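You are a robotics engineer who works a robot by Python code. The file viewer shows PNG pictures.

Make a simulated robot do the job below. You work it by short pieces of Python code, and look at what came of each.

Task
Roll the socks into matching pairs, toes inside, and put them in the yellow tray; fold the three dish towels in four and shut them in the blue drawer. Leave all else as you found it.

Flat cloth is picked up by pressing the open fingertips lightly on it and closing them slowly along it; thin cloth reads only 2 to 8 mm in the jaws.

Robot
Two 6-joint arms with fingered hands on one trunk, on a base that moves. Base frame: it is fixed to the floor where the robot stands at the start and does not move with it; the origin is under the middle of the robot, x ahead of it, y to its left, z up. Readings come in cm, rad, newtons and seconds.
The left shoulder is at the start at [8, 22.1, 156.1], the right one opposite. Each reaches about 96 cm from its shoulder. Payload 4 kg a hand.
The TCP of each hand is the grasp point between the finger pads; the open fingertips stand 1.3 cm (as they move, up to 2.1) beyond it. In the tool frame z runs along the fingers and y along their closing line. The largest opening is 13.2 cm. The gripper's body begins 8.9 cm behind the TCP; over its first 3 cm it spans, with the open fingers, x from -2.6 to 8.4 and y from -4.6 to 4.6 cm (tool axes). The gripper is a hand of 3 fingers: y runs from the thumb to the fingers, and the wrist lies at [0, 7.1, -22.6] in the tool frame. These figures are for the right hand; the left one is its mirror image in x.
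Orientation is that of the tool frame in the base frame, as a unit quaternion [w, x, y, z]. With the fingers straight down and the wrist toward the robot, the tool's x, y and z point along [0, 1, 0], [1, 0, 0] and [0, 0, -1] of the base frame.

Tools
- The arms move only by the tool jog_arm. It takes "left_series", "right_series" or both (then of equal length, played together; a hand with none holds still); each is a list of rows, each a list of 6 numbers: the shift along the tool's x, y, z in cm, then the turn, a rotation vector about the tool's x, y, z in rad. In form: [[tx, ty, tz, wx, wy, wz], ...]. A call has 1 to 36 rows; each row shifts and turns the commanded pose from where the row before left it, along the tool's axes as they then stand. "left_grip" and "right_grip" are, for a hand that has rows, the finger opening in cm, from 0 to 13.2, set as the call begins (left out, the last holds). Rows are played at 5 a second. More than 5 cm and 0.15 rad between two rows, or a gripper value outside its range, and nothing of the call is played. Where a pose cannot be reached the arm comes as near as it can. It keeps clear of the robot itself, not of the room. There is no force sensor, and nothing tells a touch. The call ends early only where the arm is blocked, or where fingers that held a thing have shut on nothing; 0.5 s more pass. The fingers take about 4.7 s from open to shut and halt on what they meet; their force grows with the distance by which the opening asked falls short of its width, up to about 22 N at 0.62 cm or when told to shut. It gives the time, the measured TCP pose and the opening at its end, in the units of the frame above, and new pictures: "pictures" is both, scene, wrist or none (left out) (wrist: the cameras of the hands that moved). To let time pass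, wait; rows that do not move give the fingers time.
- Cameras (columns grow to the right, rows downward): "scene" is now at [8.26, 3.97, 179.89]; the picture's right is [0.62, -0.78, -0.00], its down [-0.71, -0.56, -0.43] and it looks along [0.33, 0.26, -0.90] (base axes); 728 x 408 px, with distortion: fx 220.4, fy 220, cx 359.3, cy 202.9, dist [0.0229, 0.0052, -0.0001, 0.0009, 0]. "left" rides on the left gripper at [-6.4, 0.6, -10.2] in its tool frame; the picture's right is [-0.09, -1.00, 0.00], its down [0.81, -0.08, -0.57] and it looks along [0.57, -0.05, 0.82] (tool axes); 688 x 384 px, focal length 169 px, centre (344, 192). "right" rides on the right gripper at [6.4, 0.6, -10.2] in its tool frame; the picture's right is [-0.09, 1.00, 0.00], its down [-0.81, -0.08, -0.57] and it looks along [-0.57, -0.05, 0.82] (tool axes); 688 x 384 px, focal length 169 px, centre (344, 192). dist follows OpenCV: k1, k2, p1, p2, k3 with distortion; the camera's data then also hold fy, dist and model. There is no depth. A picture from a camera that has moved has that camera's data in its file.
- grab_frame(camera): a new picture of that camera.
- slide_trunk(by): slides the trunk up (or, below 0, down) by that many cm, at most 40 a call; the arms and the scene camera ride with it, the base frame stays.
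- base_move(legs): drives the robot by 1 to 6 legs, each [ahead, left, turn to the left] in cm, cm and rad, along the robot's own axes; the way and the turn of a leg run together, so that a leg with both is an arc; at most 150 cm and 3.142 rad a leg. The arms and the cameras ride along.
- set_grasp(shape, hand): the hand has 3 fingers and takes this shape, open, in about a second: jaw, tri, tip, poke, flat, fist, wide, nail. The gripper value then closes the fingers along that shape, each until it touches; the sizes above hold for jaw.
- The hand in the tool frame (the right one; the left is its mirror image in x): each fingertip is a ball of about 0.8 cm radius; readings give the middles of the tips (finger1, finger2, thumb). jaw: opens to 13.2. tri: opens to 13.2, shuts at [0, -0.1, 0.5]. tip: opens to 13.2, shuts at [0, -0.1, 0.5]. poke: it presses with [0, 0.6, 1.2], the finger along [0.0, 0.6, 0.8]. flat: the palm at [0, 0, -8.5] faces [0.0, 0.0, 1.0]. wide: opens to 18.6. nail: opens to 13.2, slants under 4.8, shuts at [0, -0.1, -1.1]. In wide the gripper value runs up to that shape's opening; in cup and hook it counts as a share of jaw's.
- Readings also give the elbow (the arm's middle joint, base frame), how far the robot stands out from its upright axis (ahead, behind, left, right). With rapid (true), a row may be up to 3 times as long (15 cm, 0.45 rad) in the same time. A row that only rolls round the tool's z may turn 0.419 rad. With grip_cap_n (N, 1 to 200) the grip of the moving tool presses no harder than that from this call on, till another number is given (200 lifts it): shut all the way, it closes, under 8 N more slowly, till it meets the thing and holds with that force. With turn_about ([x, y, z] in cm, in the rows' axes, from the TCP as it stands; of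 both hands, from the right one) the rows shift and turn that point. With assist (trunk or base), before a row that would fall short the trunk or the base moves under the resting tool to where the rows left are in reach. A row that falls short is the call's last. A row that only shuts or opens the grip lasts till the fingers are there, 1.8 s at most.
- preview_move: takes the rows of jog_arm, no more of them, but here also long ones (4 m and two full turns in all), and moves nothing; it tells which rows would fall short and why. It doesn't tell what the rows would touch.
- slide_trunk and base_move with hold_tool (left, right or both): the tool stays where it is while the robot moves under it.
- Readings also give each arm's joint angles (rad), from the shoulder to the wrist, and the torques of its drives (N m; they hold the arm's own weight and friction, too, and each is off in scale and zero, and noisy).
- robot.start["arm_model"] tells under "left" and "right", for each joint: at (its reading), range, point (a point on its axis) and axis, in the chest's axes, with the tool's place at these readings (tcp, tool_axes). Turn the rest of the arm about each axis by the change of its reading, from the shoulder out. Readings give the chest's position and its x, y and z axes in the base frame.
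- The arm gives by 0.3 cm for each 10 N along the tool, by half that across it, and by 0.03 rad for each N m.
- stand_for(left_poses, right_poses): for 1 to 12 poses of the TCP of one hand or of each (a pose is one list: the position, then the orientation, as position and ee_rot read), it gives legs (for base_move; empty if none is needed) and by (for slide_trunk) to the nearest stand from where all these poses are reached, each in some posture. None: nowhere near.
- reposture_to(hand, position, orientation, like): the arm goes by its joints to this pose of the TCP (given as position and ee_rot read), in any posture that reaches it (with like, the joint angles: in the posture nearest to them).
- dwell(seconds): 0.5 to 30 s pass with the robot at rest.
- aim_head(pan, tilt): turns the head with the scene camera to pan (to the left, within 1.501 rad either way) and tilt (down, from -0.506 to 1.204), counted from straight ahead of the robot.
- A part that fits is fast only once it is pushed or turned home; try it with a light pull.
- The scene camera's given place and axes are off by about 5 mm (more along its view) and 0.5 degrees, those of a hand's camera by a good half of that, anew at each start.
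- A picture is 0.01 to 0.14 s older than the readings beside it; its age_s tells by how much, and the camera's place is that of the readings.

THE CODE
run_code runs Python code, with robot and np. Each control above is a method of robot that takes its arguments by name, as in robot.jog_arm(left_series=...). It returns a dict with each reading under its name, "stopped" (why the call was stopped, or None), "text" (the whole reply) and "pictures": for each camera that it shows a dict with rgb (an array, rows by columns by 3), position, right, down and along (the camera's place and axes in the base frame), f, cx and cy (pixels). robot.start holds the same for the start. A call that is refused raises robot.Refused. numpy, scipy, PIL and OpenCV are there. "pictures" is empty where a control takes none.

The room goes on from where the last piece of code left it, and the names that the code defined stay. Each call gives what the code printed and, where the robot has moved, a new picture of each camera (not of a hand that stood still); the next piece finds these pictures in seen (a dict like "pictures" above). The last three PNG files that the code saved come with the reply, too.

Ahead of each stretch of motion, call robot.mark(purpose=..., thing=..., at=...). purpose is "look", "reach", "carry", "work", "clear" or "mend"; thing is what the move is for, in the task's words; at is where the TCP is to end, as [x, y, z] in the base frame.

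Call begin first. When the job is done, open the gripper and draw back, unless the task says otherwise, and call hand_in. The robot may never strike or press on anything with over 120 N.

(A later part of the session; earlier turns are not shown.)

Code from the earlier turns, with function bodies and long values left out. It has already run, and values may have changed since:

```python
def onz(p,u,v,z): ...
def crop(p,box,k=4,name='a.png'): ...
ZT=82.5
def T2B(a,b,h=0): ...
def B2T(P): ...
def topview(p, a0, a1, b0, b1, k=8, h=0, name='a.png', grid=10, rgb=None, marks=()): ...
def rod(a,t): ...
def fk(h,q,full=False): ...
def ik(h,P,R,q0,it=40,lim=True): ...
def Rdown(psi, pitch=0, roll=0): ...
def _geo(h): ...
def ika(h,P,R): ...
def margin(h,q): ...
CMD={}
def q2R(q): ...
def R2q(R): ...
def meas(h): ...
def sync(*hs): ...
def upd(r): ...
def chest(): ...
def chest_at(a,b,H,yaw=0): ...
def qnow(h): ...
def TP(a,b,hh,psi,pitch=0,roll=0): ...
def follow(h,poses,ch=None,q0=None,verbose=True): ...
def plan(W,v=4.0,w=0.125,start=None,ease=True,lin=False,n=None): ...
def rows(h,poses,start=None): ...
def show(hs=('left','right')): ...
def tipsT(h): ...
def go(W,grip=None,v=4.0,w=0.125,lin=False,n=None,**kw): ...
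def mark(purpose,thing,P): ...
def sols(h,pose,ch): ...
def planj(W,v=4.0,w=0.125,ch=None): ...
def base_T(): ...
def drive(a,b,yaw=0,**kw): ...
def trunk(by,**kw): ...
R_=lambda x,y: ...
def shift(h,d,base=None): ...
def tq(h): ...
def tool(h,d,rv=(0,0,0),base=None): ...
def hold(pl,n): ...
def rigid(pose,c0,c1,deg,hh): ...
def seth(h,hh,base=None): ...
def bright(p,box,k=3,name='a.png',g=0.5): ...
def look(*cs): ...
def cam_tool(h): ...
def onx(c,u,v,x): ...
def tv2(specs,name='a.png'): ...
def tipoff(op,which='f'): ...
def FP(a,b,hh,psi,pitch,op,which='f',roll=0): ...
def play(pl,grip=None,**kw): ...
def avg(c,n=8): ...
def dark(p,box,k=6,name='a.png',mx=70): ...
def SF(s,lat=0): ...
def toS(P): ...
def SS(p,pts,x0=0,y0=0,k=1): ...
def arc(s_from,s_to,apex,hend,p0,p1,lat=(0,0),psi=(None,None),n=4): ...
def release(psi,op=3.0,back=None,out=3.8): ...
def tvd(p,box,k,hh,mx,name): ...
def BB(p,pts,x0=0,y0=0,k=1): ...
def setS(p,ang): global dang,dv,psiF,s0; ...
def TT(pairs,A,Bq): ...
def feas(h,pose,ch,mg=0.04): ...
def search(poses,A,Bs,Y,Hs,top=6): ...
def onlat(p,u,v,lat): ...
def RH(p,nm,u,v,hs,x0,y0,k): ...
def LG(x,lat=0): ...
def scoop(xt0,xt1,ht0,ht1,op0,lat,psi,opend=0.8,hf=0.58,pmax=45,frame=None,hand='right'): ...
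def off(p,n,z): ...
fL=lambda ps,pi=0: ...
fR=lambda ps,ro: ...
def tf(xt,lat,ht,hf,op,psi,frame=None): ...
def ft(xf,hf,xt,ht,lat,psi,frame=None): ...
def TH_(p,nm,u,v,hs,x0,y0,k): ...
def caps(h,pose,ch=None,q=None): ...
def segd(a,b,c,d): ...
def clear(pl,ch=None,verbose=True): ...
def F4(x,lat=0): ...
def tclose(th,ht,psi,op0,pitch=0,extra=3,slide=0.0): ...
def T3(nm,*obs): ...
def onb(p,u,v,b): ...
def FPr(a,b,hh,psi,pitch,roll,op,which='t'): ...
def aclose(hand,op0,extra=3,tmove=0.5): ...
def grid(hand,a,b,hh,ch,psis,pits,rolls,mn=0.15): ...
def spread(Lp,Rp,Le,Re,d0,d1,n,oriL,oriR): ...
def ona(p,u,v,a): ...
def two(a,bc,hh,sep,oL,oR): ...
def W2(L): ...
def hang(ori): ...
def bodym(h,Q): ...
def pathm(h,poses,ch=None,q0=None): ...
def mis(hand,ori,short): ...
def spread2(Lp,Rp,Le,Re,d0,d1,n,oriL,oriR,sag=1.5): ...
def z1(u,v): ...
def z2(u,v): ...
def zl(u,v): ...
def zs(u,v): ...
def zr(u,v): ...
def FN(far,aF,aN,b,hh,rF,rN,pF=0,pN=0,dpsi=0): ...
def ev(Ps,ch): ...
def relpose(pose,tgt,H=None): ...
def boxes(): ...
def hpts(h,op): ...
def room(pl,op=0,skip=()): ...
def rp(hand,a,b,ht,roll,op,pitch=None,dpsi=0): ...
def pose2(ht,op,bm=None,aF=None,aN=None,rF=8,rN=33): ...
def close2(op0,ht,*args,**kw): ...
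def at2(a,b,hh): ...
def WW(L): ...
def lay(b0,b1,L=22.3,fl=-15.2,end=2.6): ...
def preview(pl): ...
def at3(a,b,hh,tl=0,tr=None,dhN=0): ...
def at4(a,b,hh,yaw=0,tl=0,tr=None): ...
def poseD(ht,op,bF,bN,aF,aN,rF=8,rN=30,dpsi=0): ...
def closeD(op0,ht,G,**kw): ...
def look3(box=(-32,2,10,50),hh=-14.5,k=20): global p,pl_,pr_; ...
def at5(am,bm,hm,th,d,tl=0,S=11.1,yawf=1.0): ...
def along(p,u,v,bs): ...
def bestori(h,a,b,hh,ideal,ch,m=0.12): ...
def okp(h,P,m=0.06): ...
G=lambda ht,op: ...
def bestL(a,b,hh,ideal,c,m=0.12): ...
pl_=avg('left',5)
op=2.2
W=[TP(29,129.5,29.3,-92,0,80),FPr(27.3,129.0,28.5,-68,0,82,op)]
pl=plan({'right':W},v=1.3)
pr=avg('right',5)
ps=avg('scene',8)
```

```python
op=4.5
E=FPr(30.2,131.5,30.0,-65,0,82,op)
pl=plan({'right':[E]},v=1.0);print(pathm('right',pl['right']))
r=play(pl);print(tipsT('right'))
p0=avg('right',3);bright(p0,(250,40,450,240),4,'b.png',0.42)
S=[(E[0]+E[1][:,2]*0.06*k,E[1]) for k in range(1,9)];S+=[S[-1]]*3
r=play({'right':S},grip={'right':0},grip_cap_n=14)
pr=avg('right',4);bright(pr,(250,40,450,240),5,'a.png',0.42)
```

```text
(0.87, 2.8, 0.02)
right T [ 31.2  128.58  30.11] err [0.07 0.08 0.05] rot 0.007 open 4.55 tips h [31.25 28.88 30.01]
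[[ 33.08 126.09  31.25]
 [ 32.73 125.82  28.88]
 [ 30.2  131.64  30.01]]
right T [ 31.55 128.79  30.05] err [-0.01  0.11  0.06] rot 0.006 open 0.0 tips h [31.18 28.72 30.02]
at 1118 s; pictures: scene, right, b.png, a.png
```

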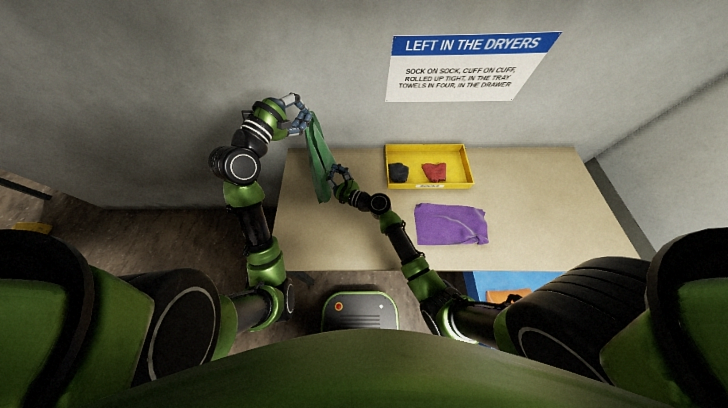

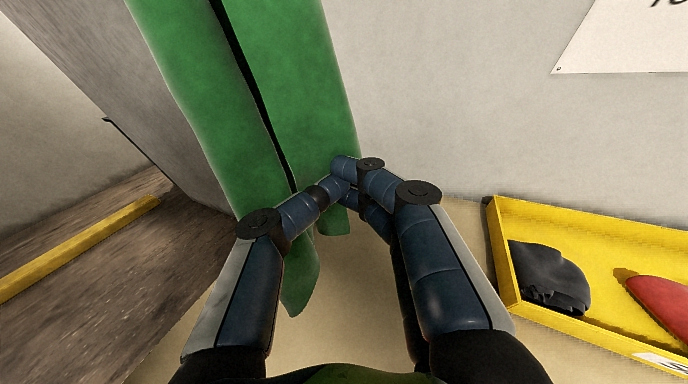

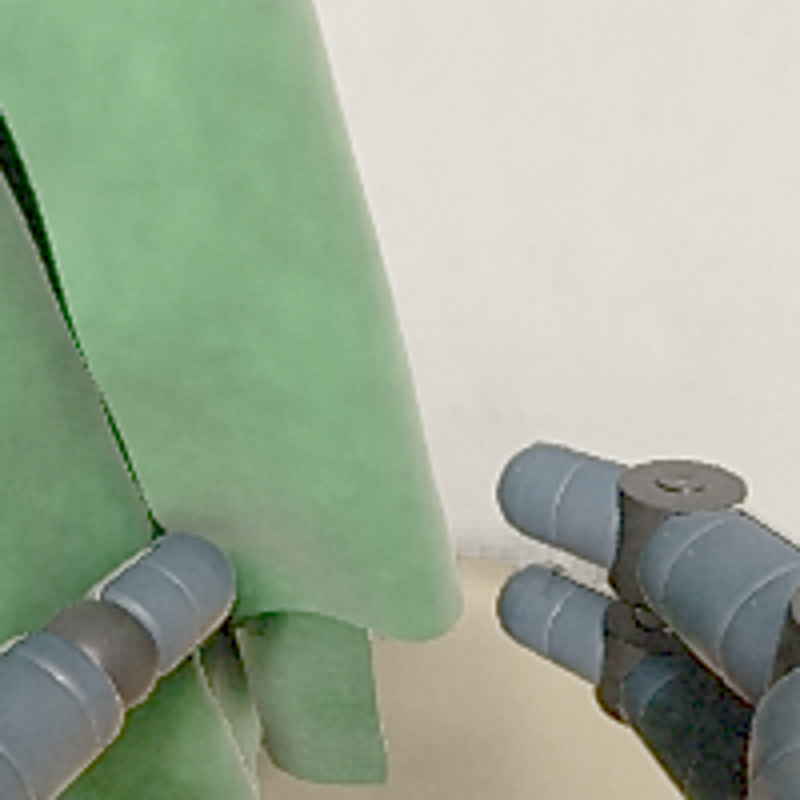

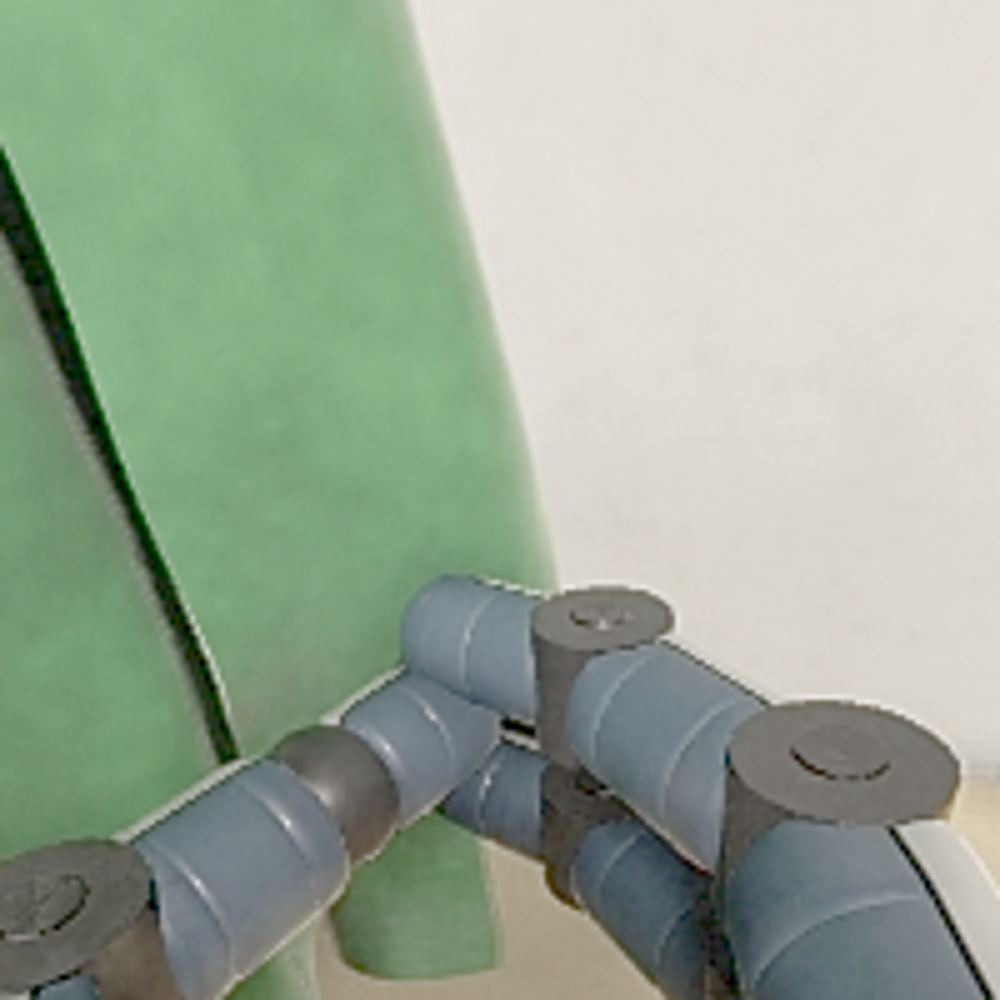

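```python
P,R=CMD['right']
r=go({'right':[(P-R[:,2]*3.2,R)]},v=1.0)
pr=avg('right',4);ps=avg('scene',8);bright(pr,(250,40,450,240),5,'a.png',0.42);bright(ps,(305,145,365,210),14,'b.png',0.5)
```

```text
right T [ 28.75 127.46  30.47] err [0.07 0.11 0.03] rot 0.006 open 0.0 tips h [31.68 29.2  30.37]
at 1126 s; pictures: scene, right, a.png, b.png
```

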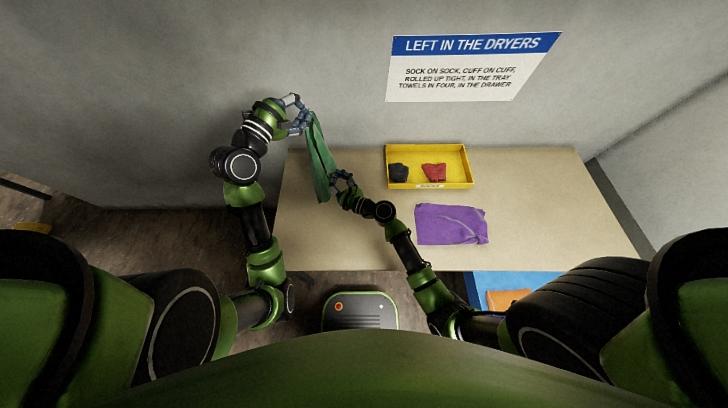

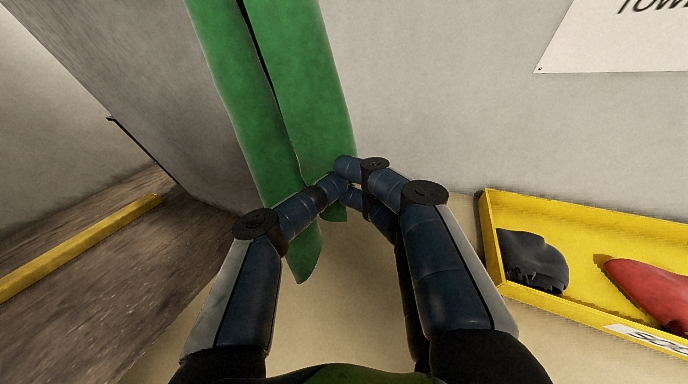

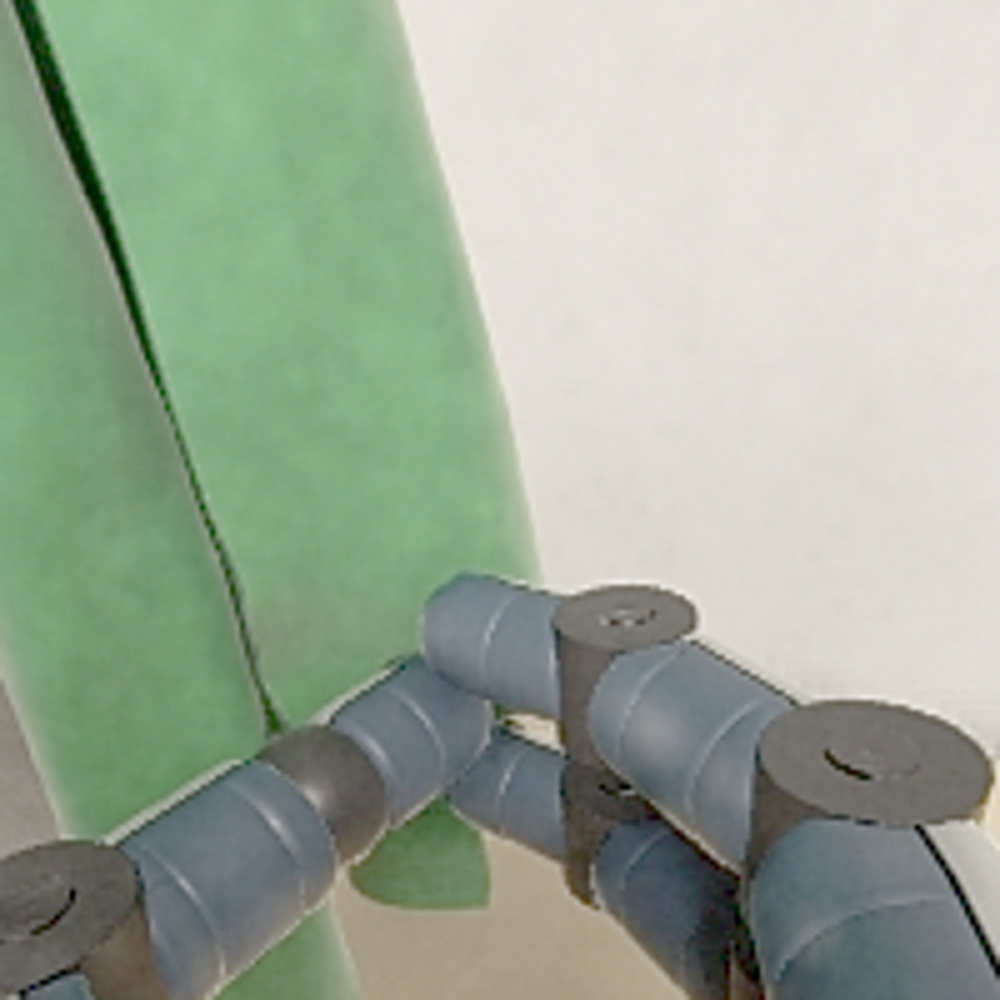

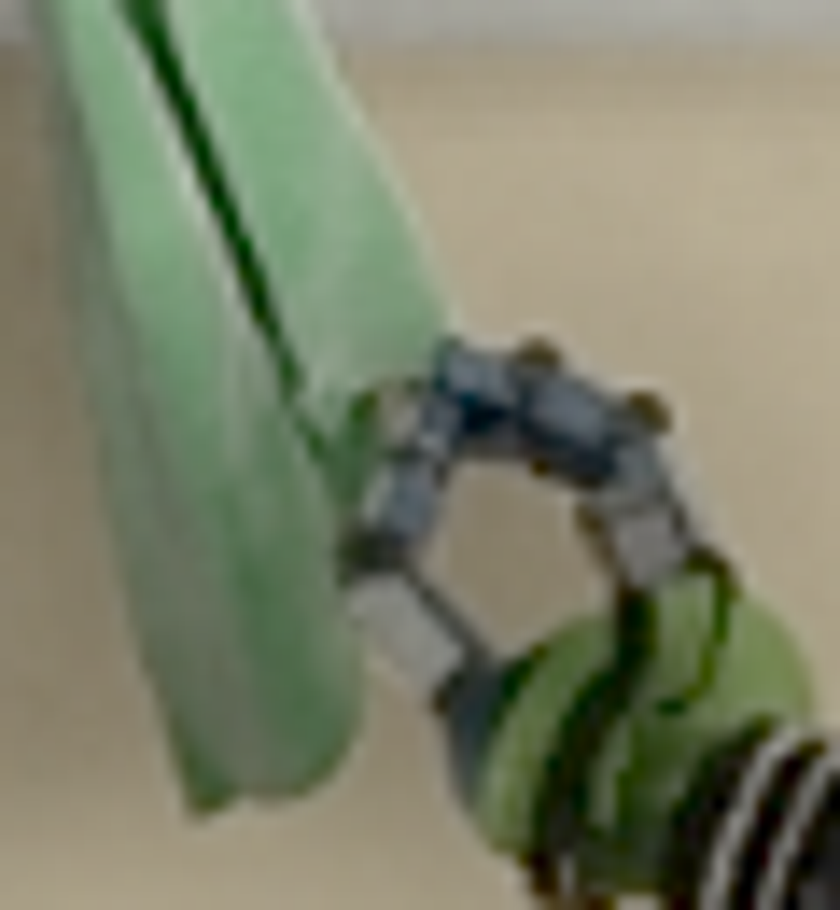

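```python
W={'left':[TP(30,136,50,162,56,8),TP(32,132,43,162,50,5),TP(35,124,35,160,45,0)],
   'right':[TP(24,121,28,-68,0,78),TP(21,114,22,-66,0,70),TP(21,109,15,-62,0,62)]}
pl=plan(W,v=1.7,w=0.12);print(pathm('left',pl['left']),pathm('right',pl['right']));clear(pl)
mark('mend','green dish towel',W['left'][-1])
r=play(pl,grip={'right':2.6});upd(robot.dwell(seconds=1))
pr=avg('right',4);ps=avg('scene',8);pl_=avg('left',4)
bright(pr,(100,0,480,260),3,'a.png',0.42);bright(ps,(300,140,400,230),11,'b.png',0.5);bright(pl_,(0,0,420,240),3,'c.png',0.42)
```

```text
(-0.02, 2.9, 0.08) (0.68, 2.3, 0.05)
clearance (np.float64(19.3), 0, 'fing', 'cam')
left n 19 margins [ 1.58  1.06  0.14  2.02  1.15 -0.02] maxstep 0.08 end [-0.29 -0.03  2.    0.13 -0.49  3.02] min|q6| 0.49
Traceback (most recent call last):
  File "code417", line 5, in <module>
    r=play(pl,grip={'right':2.6});upd(robot.dwell(seconds=1))
  File "code31", line 13, in play
    r=_play(pl,grip,**kw)
  File "code8", line 75, in play
    follow(h,pl[h]);raise RuntimeError('path not reachable '+h)
                    ^^^^^^^^^^^^^^^^^^^^^^^^^^^^^^^^^^^^^^^^^^^
RuntimeError: path not reachable left
at 1127 s; pictures: scene
```

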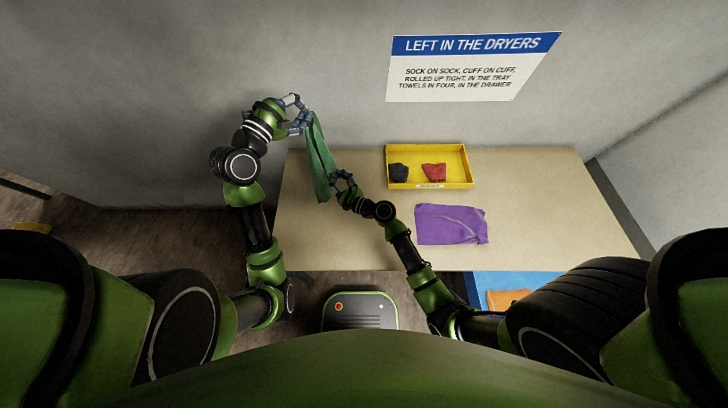

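```python
W['left']=[TP(30,136,50,160,56,10),TP(32,132,43,156,50,10),TP(35,124,35,150,45,12)]
pl=plan(W,v=1.7,w=0.12);print(pathm('left',pl['left']),pathm('right',pl['right']));clear(pl)
r=play(pl,grip={'right':2.6});upd(robot.dwell(seconds=1))
pr=avg('right',4);ps=avg('scene',8);pl_=avg('left',4)
bright(pr,(100,0,480,260),3,'a.png',0.42);bright(ps,(300,140,400,230),11,'b.png',0.5);bright(pl_,(0,0,420,240),3,'c.png',0.42)
```

```text
(0.14, 3.8, 0.05) (0.68, 2.3, 0.05)
clearance (np.float64(19.3), 0, 'fing', 'cam')
left T [ 34.98 124.08  34.93] err [-0.01  0.08 -0.07] rot 0.008 open 0.0 tips h [34.02 34.41 35.26]
right T [ 20.97 109.09  15.02] err [-0.02  0.09  0.02] rot 0.005 open 2.68 tips h [15.82 13.75 14.92]
at 1136 s; pictures: scene, right, left, a.png, b.png, c.png
```

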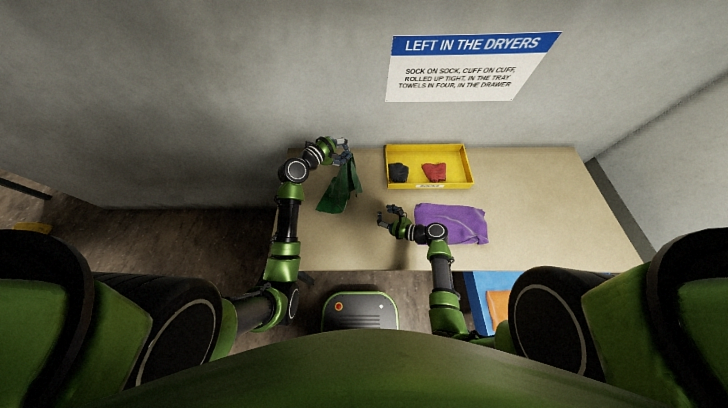

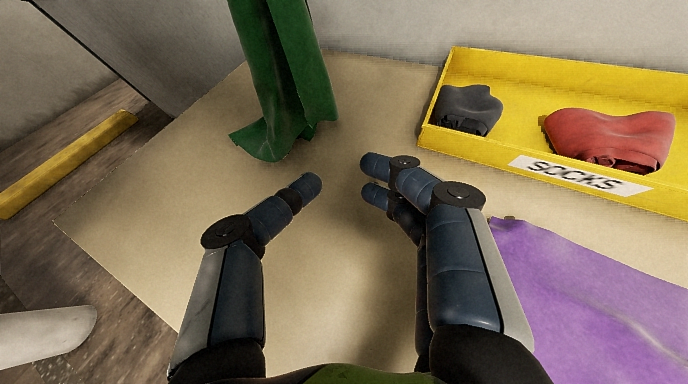

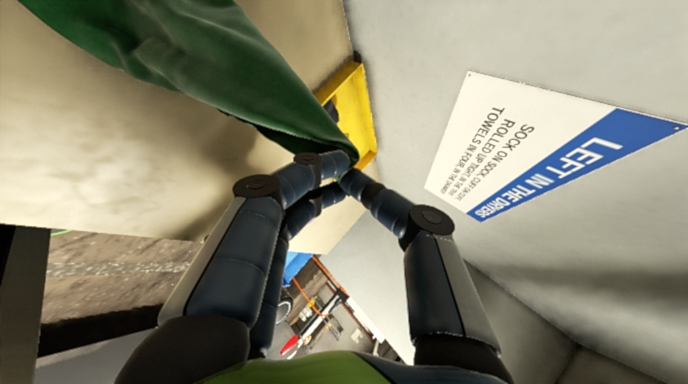

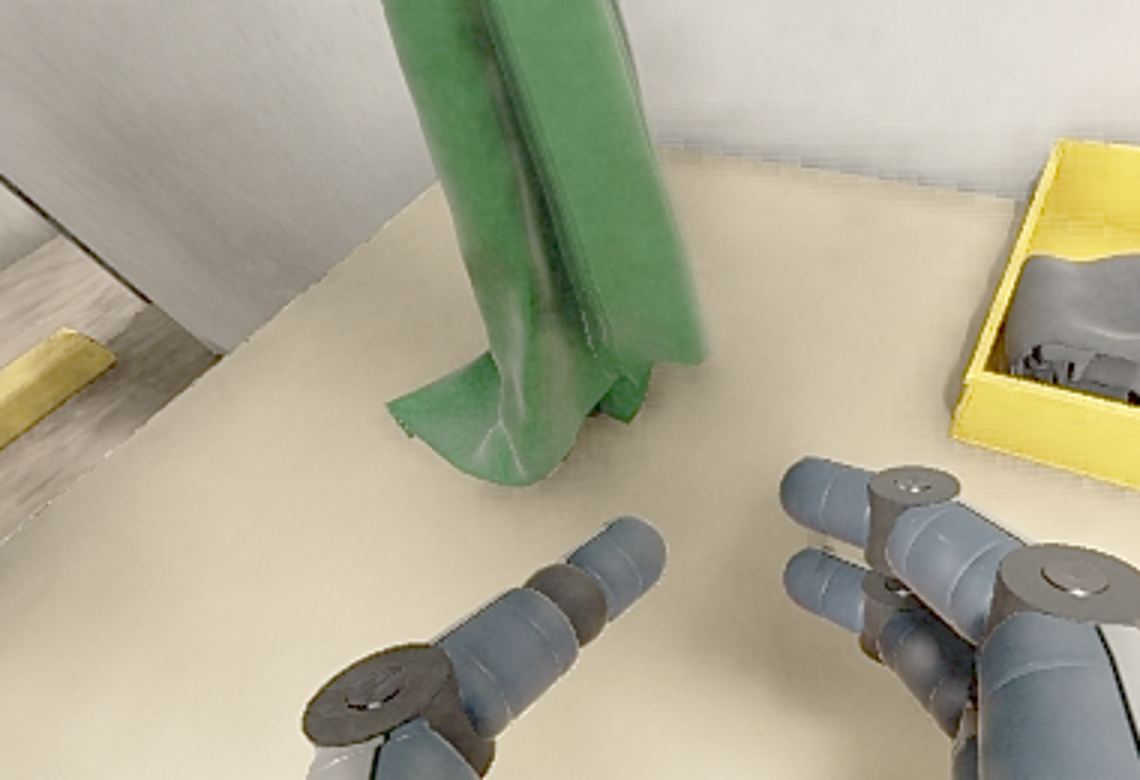

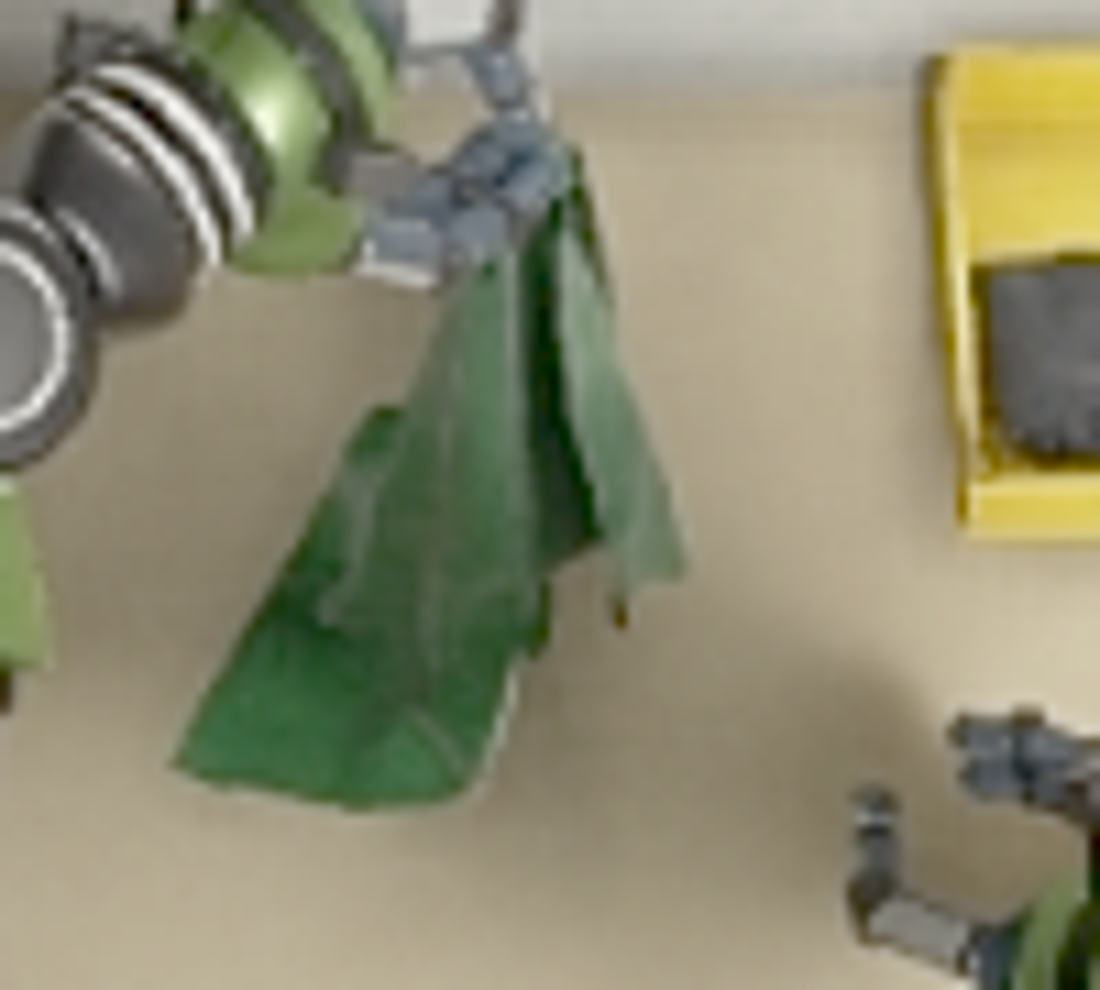

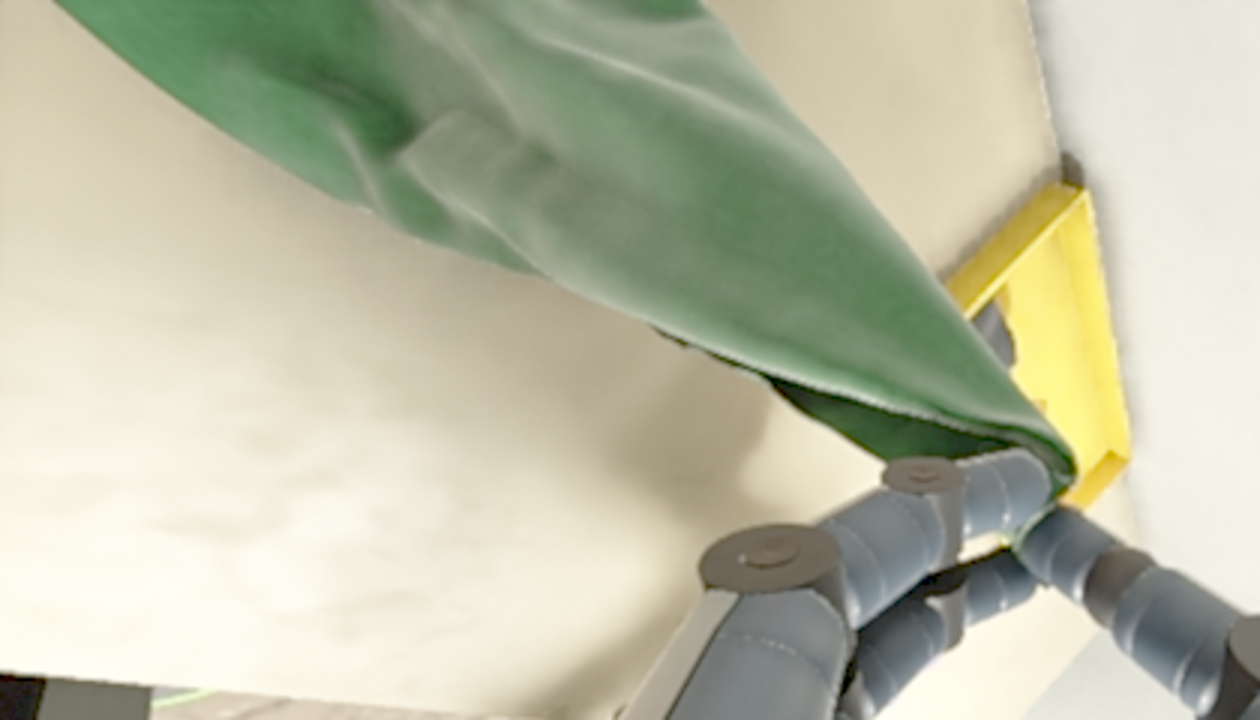

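```python
pr=avg('right',8);ps=avg('scene',12)
bright(pr,(270,70,360,150),12,'a.png',0.42);bright(ps,(340,165,372,205),24,'b.png',0.5)
c=T3('C2',(pr,305.7,126),(ps,356.4,196.8))
T3('bend',(pr,100+708/3,358/3),(ps,300+688/11,140+572/11))
for u,v in ((590,335),(572,265)): print([onb(pr,100+u/3,v/3,b) for b in (120,121,122,123)])
print([B2T(onz(ps,300+603/11,140+530/11,ZT+hh)).round(1) for hh in (9,11,13,15)])
```

```text
C2 [ 31.  120.5   8.4] [0.23 0.23]
bend [ 34.4 117.6   7.4] [0.04 0.04]
[array([ 29.6, 120. ,  11.7]), array([ 30.6, 121. ,  10.8]), array([ 31.5, 122. ,   9.8]), array([ 32.5, 123. ,   8.8])]
[array([ 30. , 120. ,  14.4]), array([ 31. , 121. ,  13.6]), array([ 32. , 122. ,  12.8]), array([ 33. , 123. ,  12.1])]
[array([ 35.5, 121.2,   9. ]), array([ 34.3, 121.2,  11. ]), array([ 33.1, 121.1,  13. ]), array([ 31.9, 121.1,  15. ])]
at 1136 s; pictures: a.png, b.png
```

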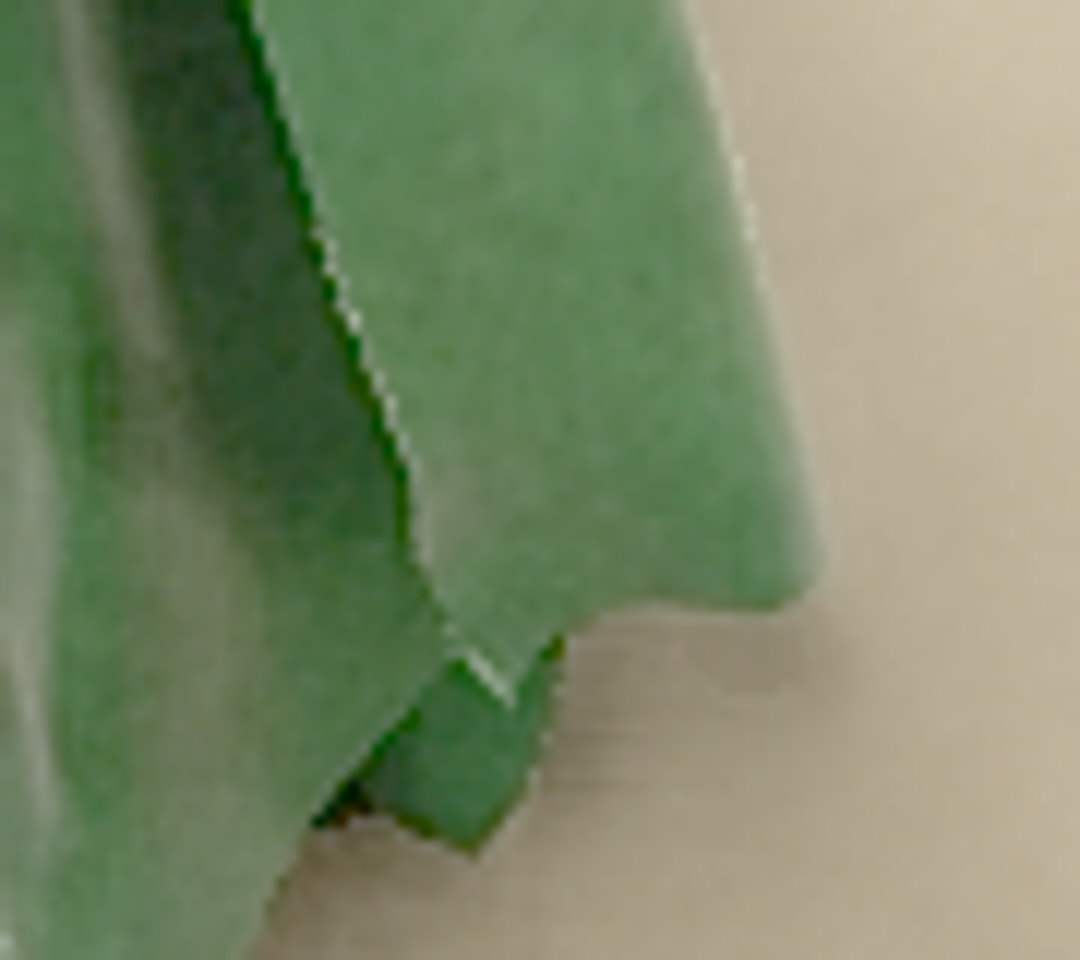

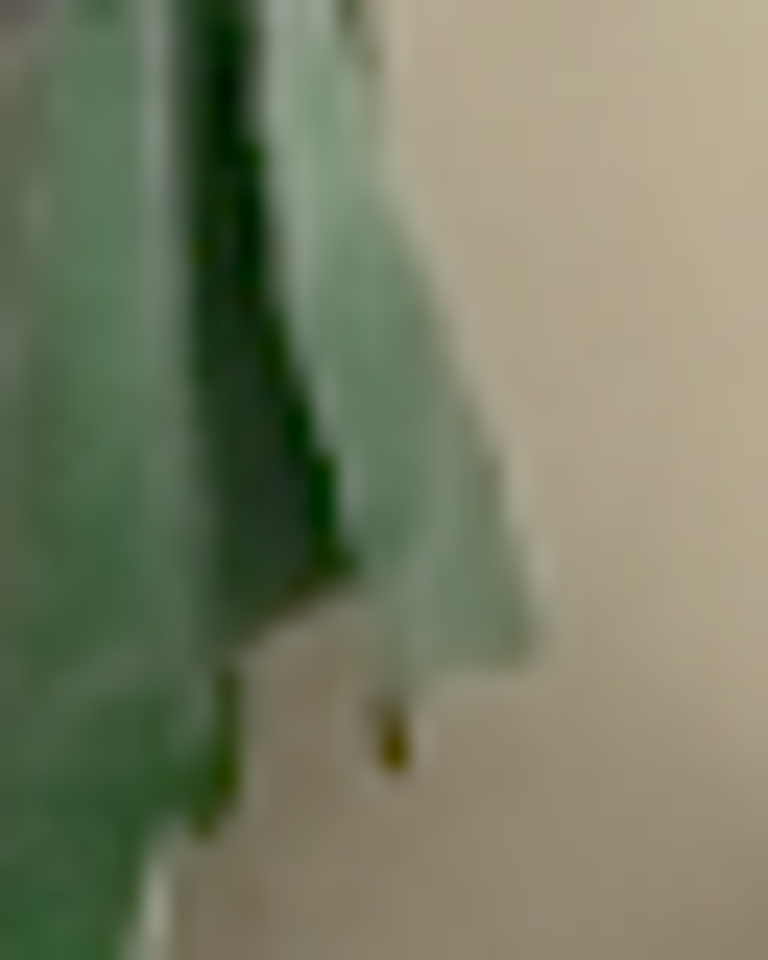

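```python
op=2.6
c=T3('C2',(pr,312.7,128.6),(ps,356.4,196.8))
W=[FPr(25,121,11.5,-82,0,64,op),FPr(29.5,122.7,10.0,-91,0,66,op),FPr(32.9,122.8,9.2,-94,0,66,op)]
pl=plan({'right':W},v=[2.4,1.6,1.0]);print(pathm('right',pl['right']));clear(pl)
mark('mend','green dish towel',W[-1])
r=play(pl);print(tipsT('right'))
pr=avg('right',5);ps=avg('scene',8)
bright(pr,(250,40,450,240),5,'a.png',0.42);bright(ps,(330,165,390,225),14,'b.png',0.5)
```

```text
C2 [ 32.1 120.5   6.8] [0.07 0.07]
(0.59, 2.8, 0.25)
clearance (np.float64(14.5), 11, 'fing', 'cam')
right T [ 32.32 120.73   9.38] err [-0.02  0.08  0.01] rot 0.003 open 2.68 tips h [10.27  8.11  9.29]
[[ 33.19 118.56  10.27]
 [ 32.15 118.67   8.11]
 [ 32.83 122.84   9.29]]
at 1139 s; pictures: scene, right, a.png, b.png
```

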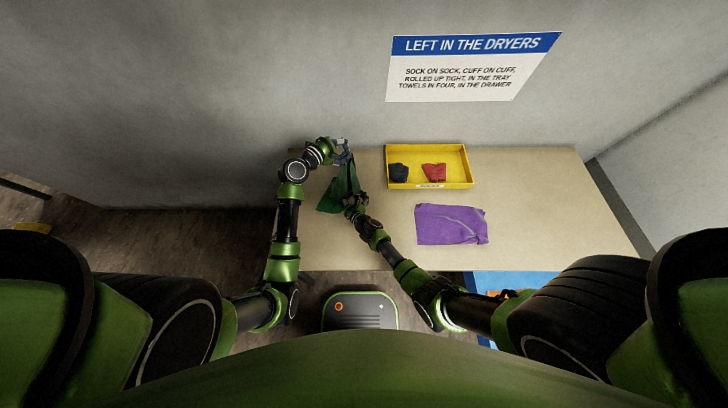

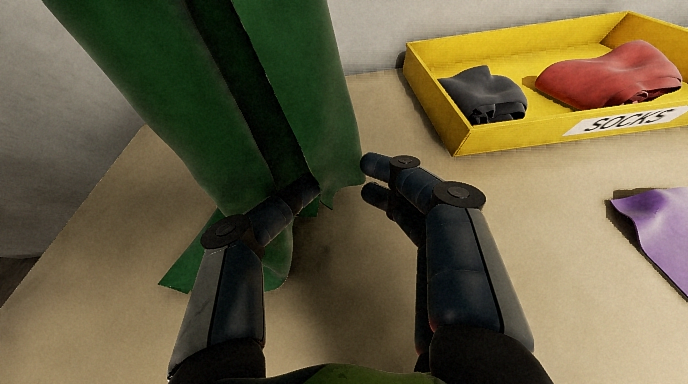

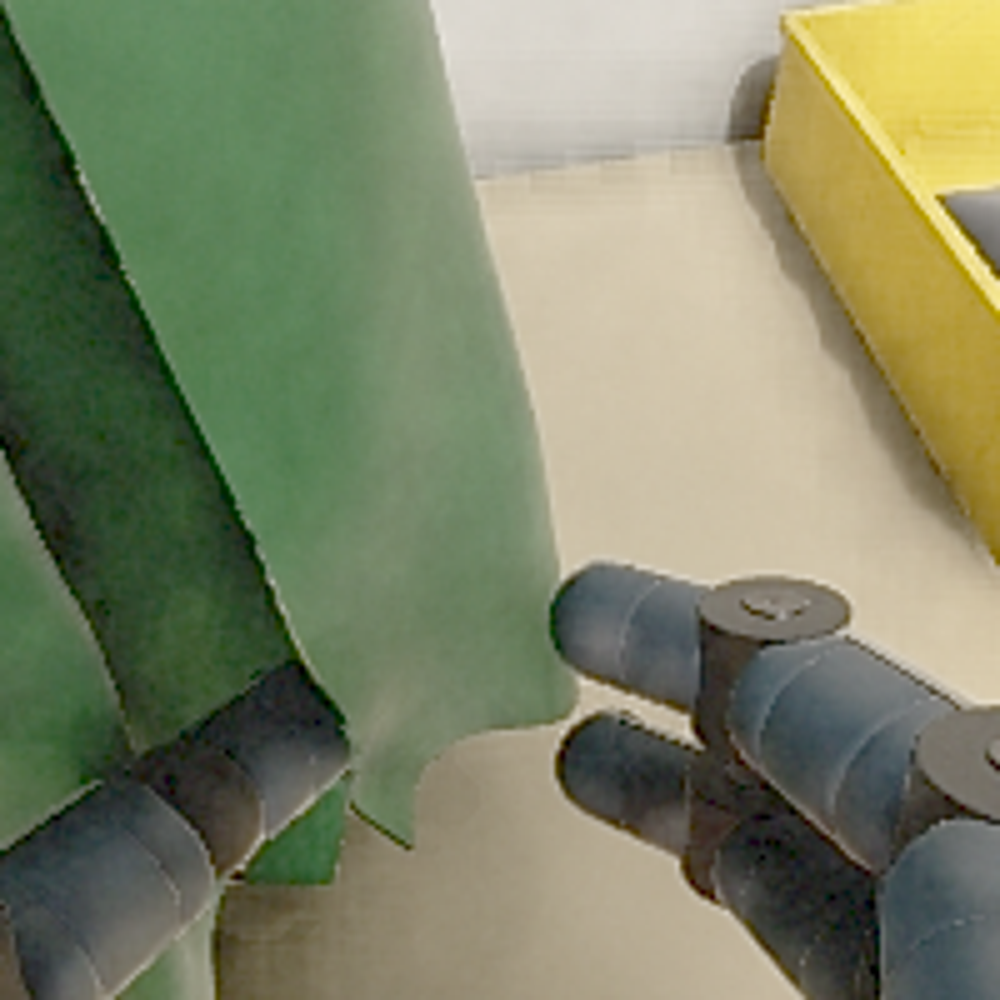

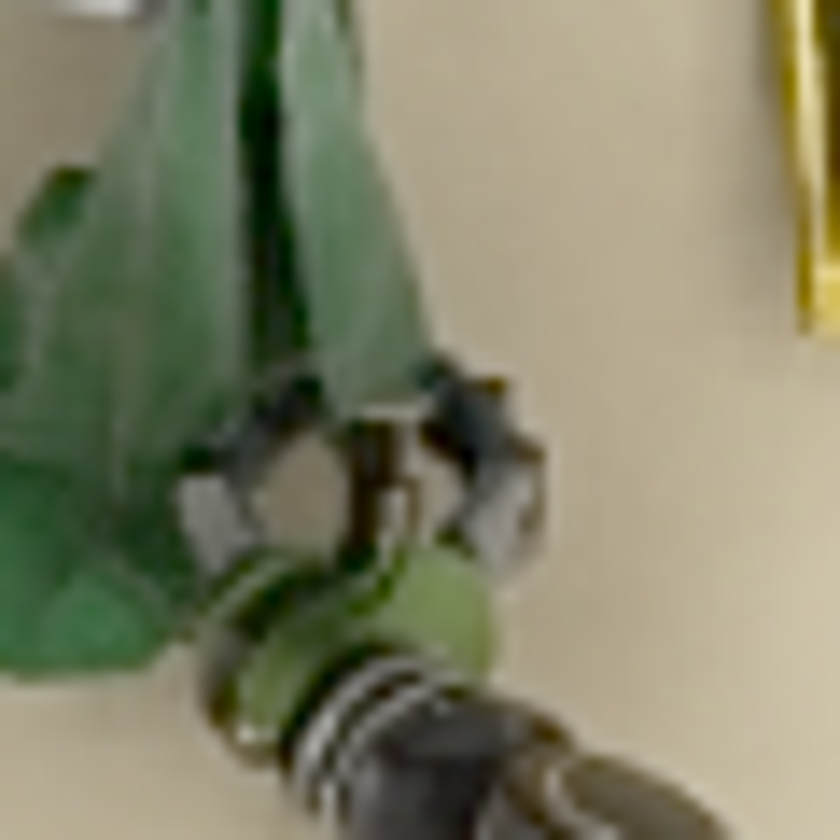

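```python
E=CMD['right']
S=[(E[0]+E[1][:,2]*min(0.9,0.3*k),E[1]) for k in range(1,6)];S+=[S[-1]]*3
r=play({'right':S},grip={'right':0},grip_cap_n=14)
p0=avg('right',3);bright(p0,(250,60,450,260),4,'b.png',0.42)
r=go({'right':[shift('right',[-1.5,-3,1.5])]},v=1.2)
pr=avg('right',4);bright(pr,(150,30,470,310),3,'a.png',0.42)
```

```text
right T [ 33.14 120.7    9.05] err [-0.02  0.11  0.04] rot 0.003 open 0.0 tips h [9.89 7.68 8.83]
right T [ 31.69 117.7   10.51] err [0.02 0.1  0.  ] rot 0.004 open 0.0 tips h [11.35  9.14 10.31]
at 1143 s; pictures: scene, right, b.png, a.png
```

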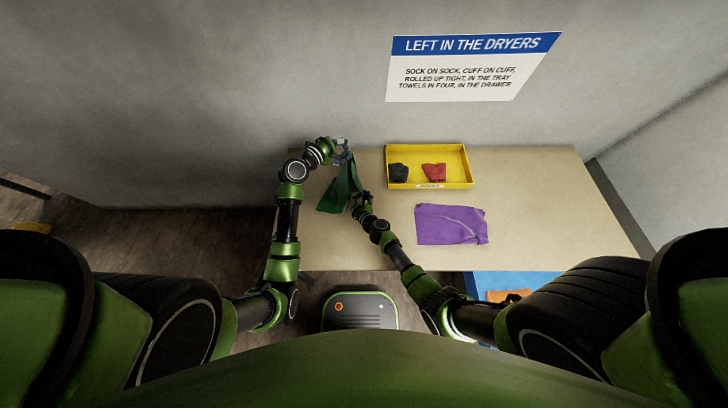

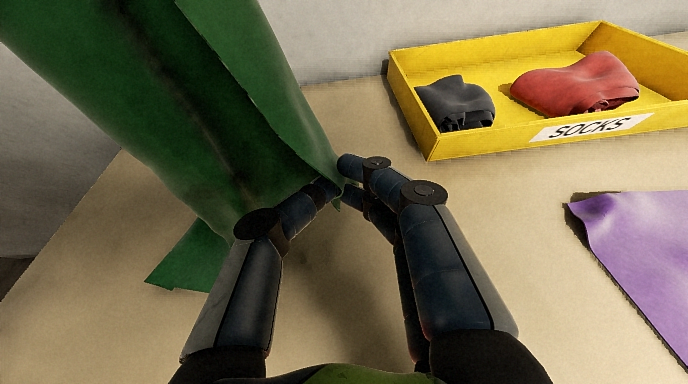

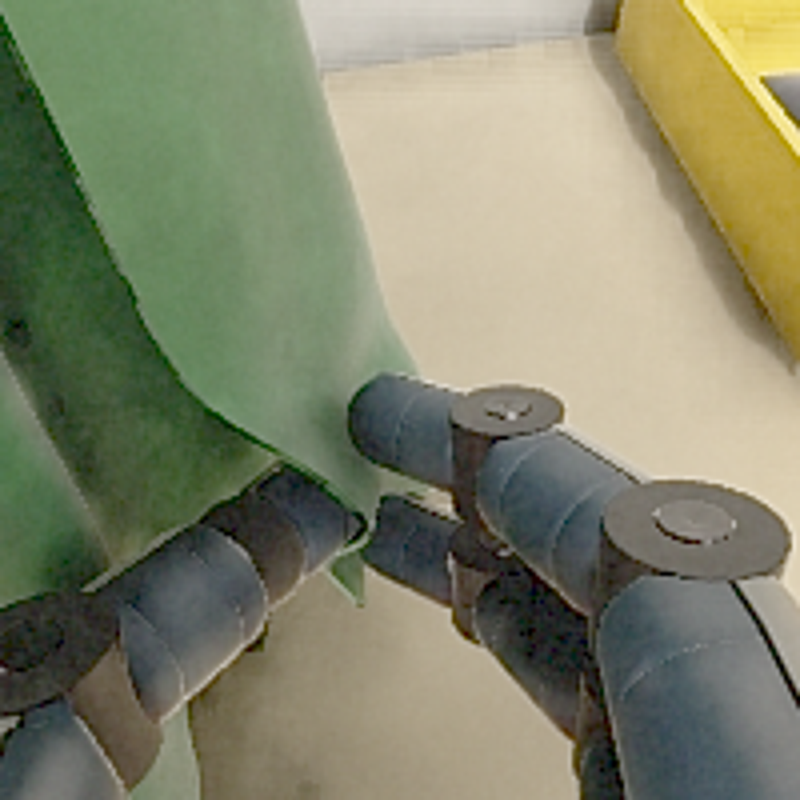

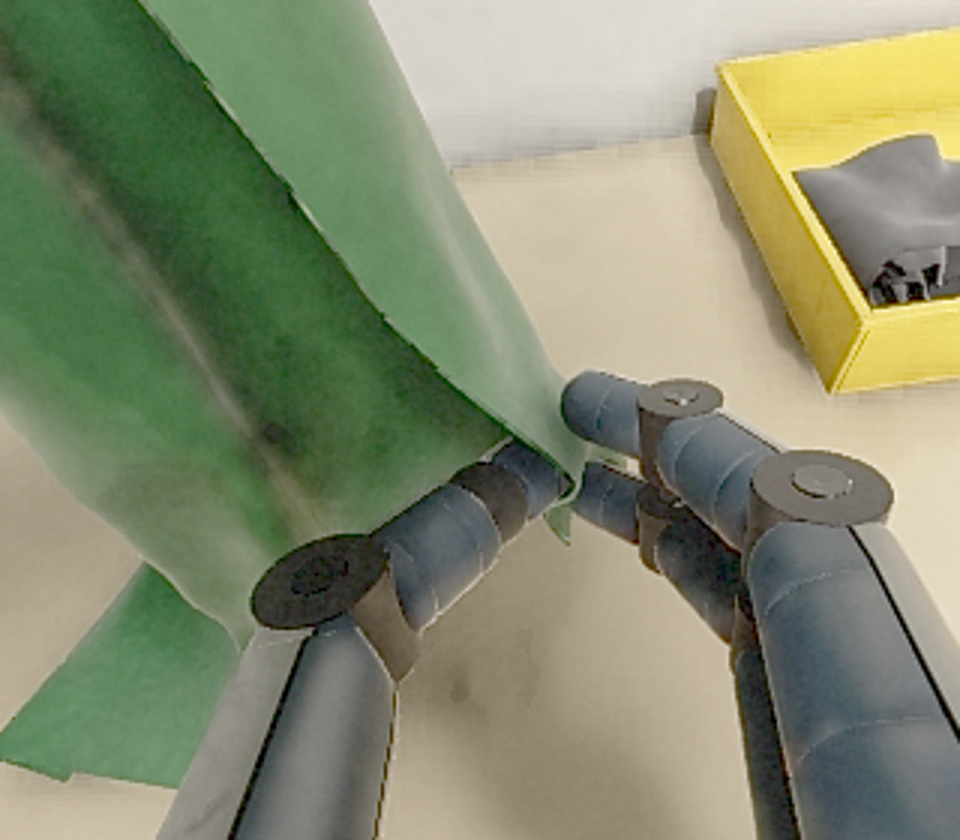

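```python
W={'left':[TP(38,124.5,28,142,42,8),TP(42,125,20,130,38,0)],'right':[TP(30.5,113,10.5,-92,0,52),TP(29.5,108.5,9,-90,0,35)]}
pl=plan(W,v=2.0,w=0.12);print(pathm('left',pl['left']),pathm('right',pl['right']));clear(pl)
mark('mend','green dish towel',W['left'][-1])
r=play(pl)
E=CMD['left']
Wl=[TP(42,125.2,20.3,130,38,0),TP(38,131,20,115,24,-5),TP(28,138,9.5,92,0,-6)]
pl=plan({'left':Wl},v=[0.09,2.6,3]);print(pathm('left',pl['left']));clear(pl)
mark('mend','green dish towel',TP(28,138,1,92,0,-6))
r=play(pl,grip={'left':2.4})
pr=avg('right',3);ps=avg('scene',8);pl_=avg('left',6)
bright(pl_,(200,0,600,280),3,'a.png',0.45)
tv2([(pl_,(18,40,124,148),36,0.2,0.5)],'c.png')
tv2([(ps,(10,55,96,150),18,0,0.5)],'b.png')
```

```text
(0.64, 7.6, 0.09) (1.06, 2.9, 0.34)
clearance (np.float64(13.4), 3, 'fing', 'cam')
left T [ 42.   125.04  20.  ] err [0.01 0.04 0.  ] rot 0.001 open 0.0 tips h [19.27 19.3  20.23]
right T [ 29.46 108.51   9.  ] err [-0.04  0.01  0.  ] rot 0.003 open 0.0 tips h [9.17 7.77 8.57]
(0.52, 12.3, 0.13)
clearance (np.float64(16.8), 1, 'fing', 'cam')
left T [ 27.97 138.06   9.42] err [-0.02  0.06 -0.08] rot 0.003 open 2.44 tips h [9.07 8.82 8.98]
at 1150 s; pictures: scene, right, left, a.png, c.png, b.png
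```

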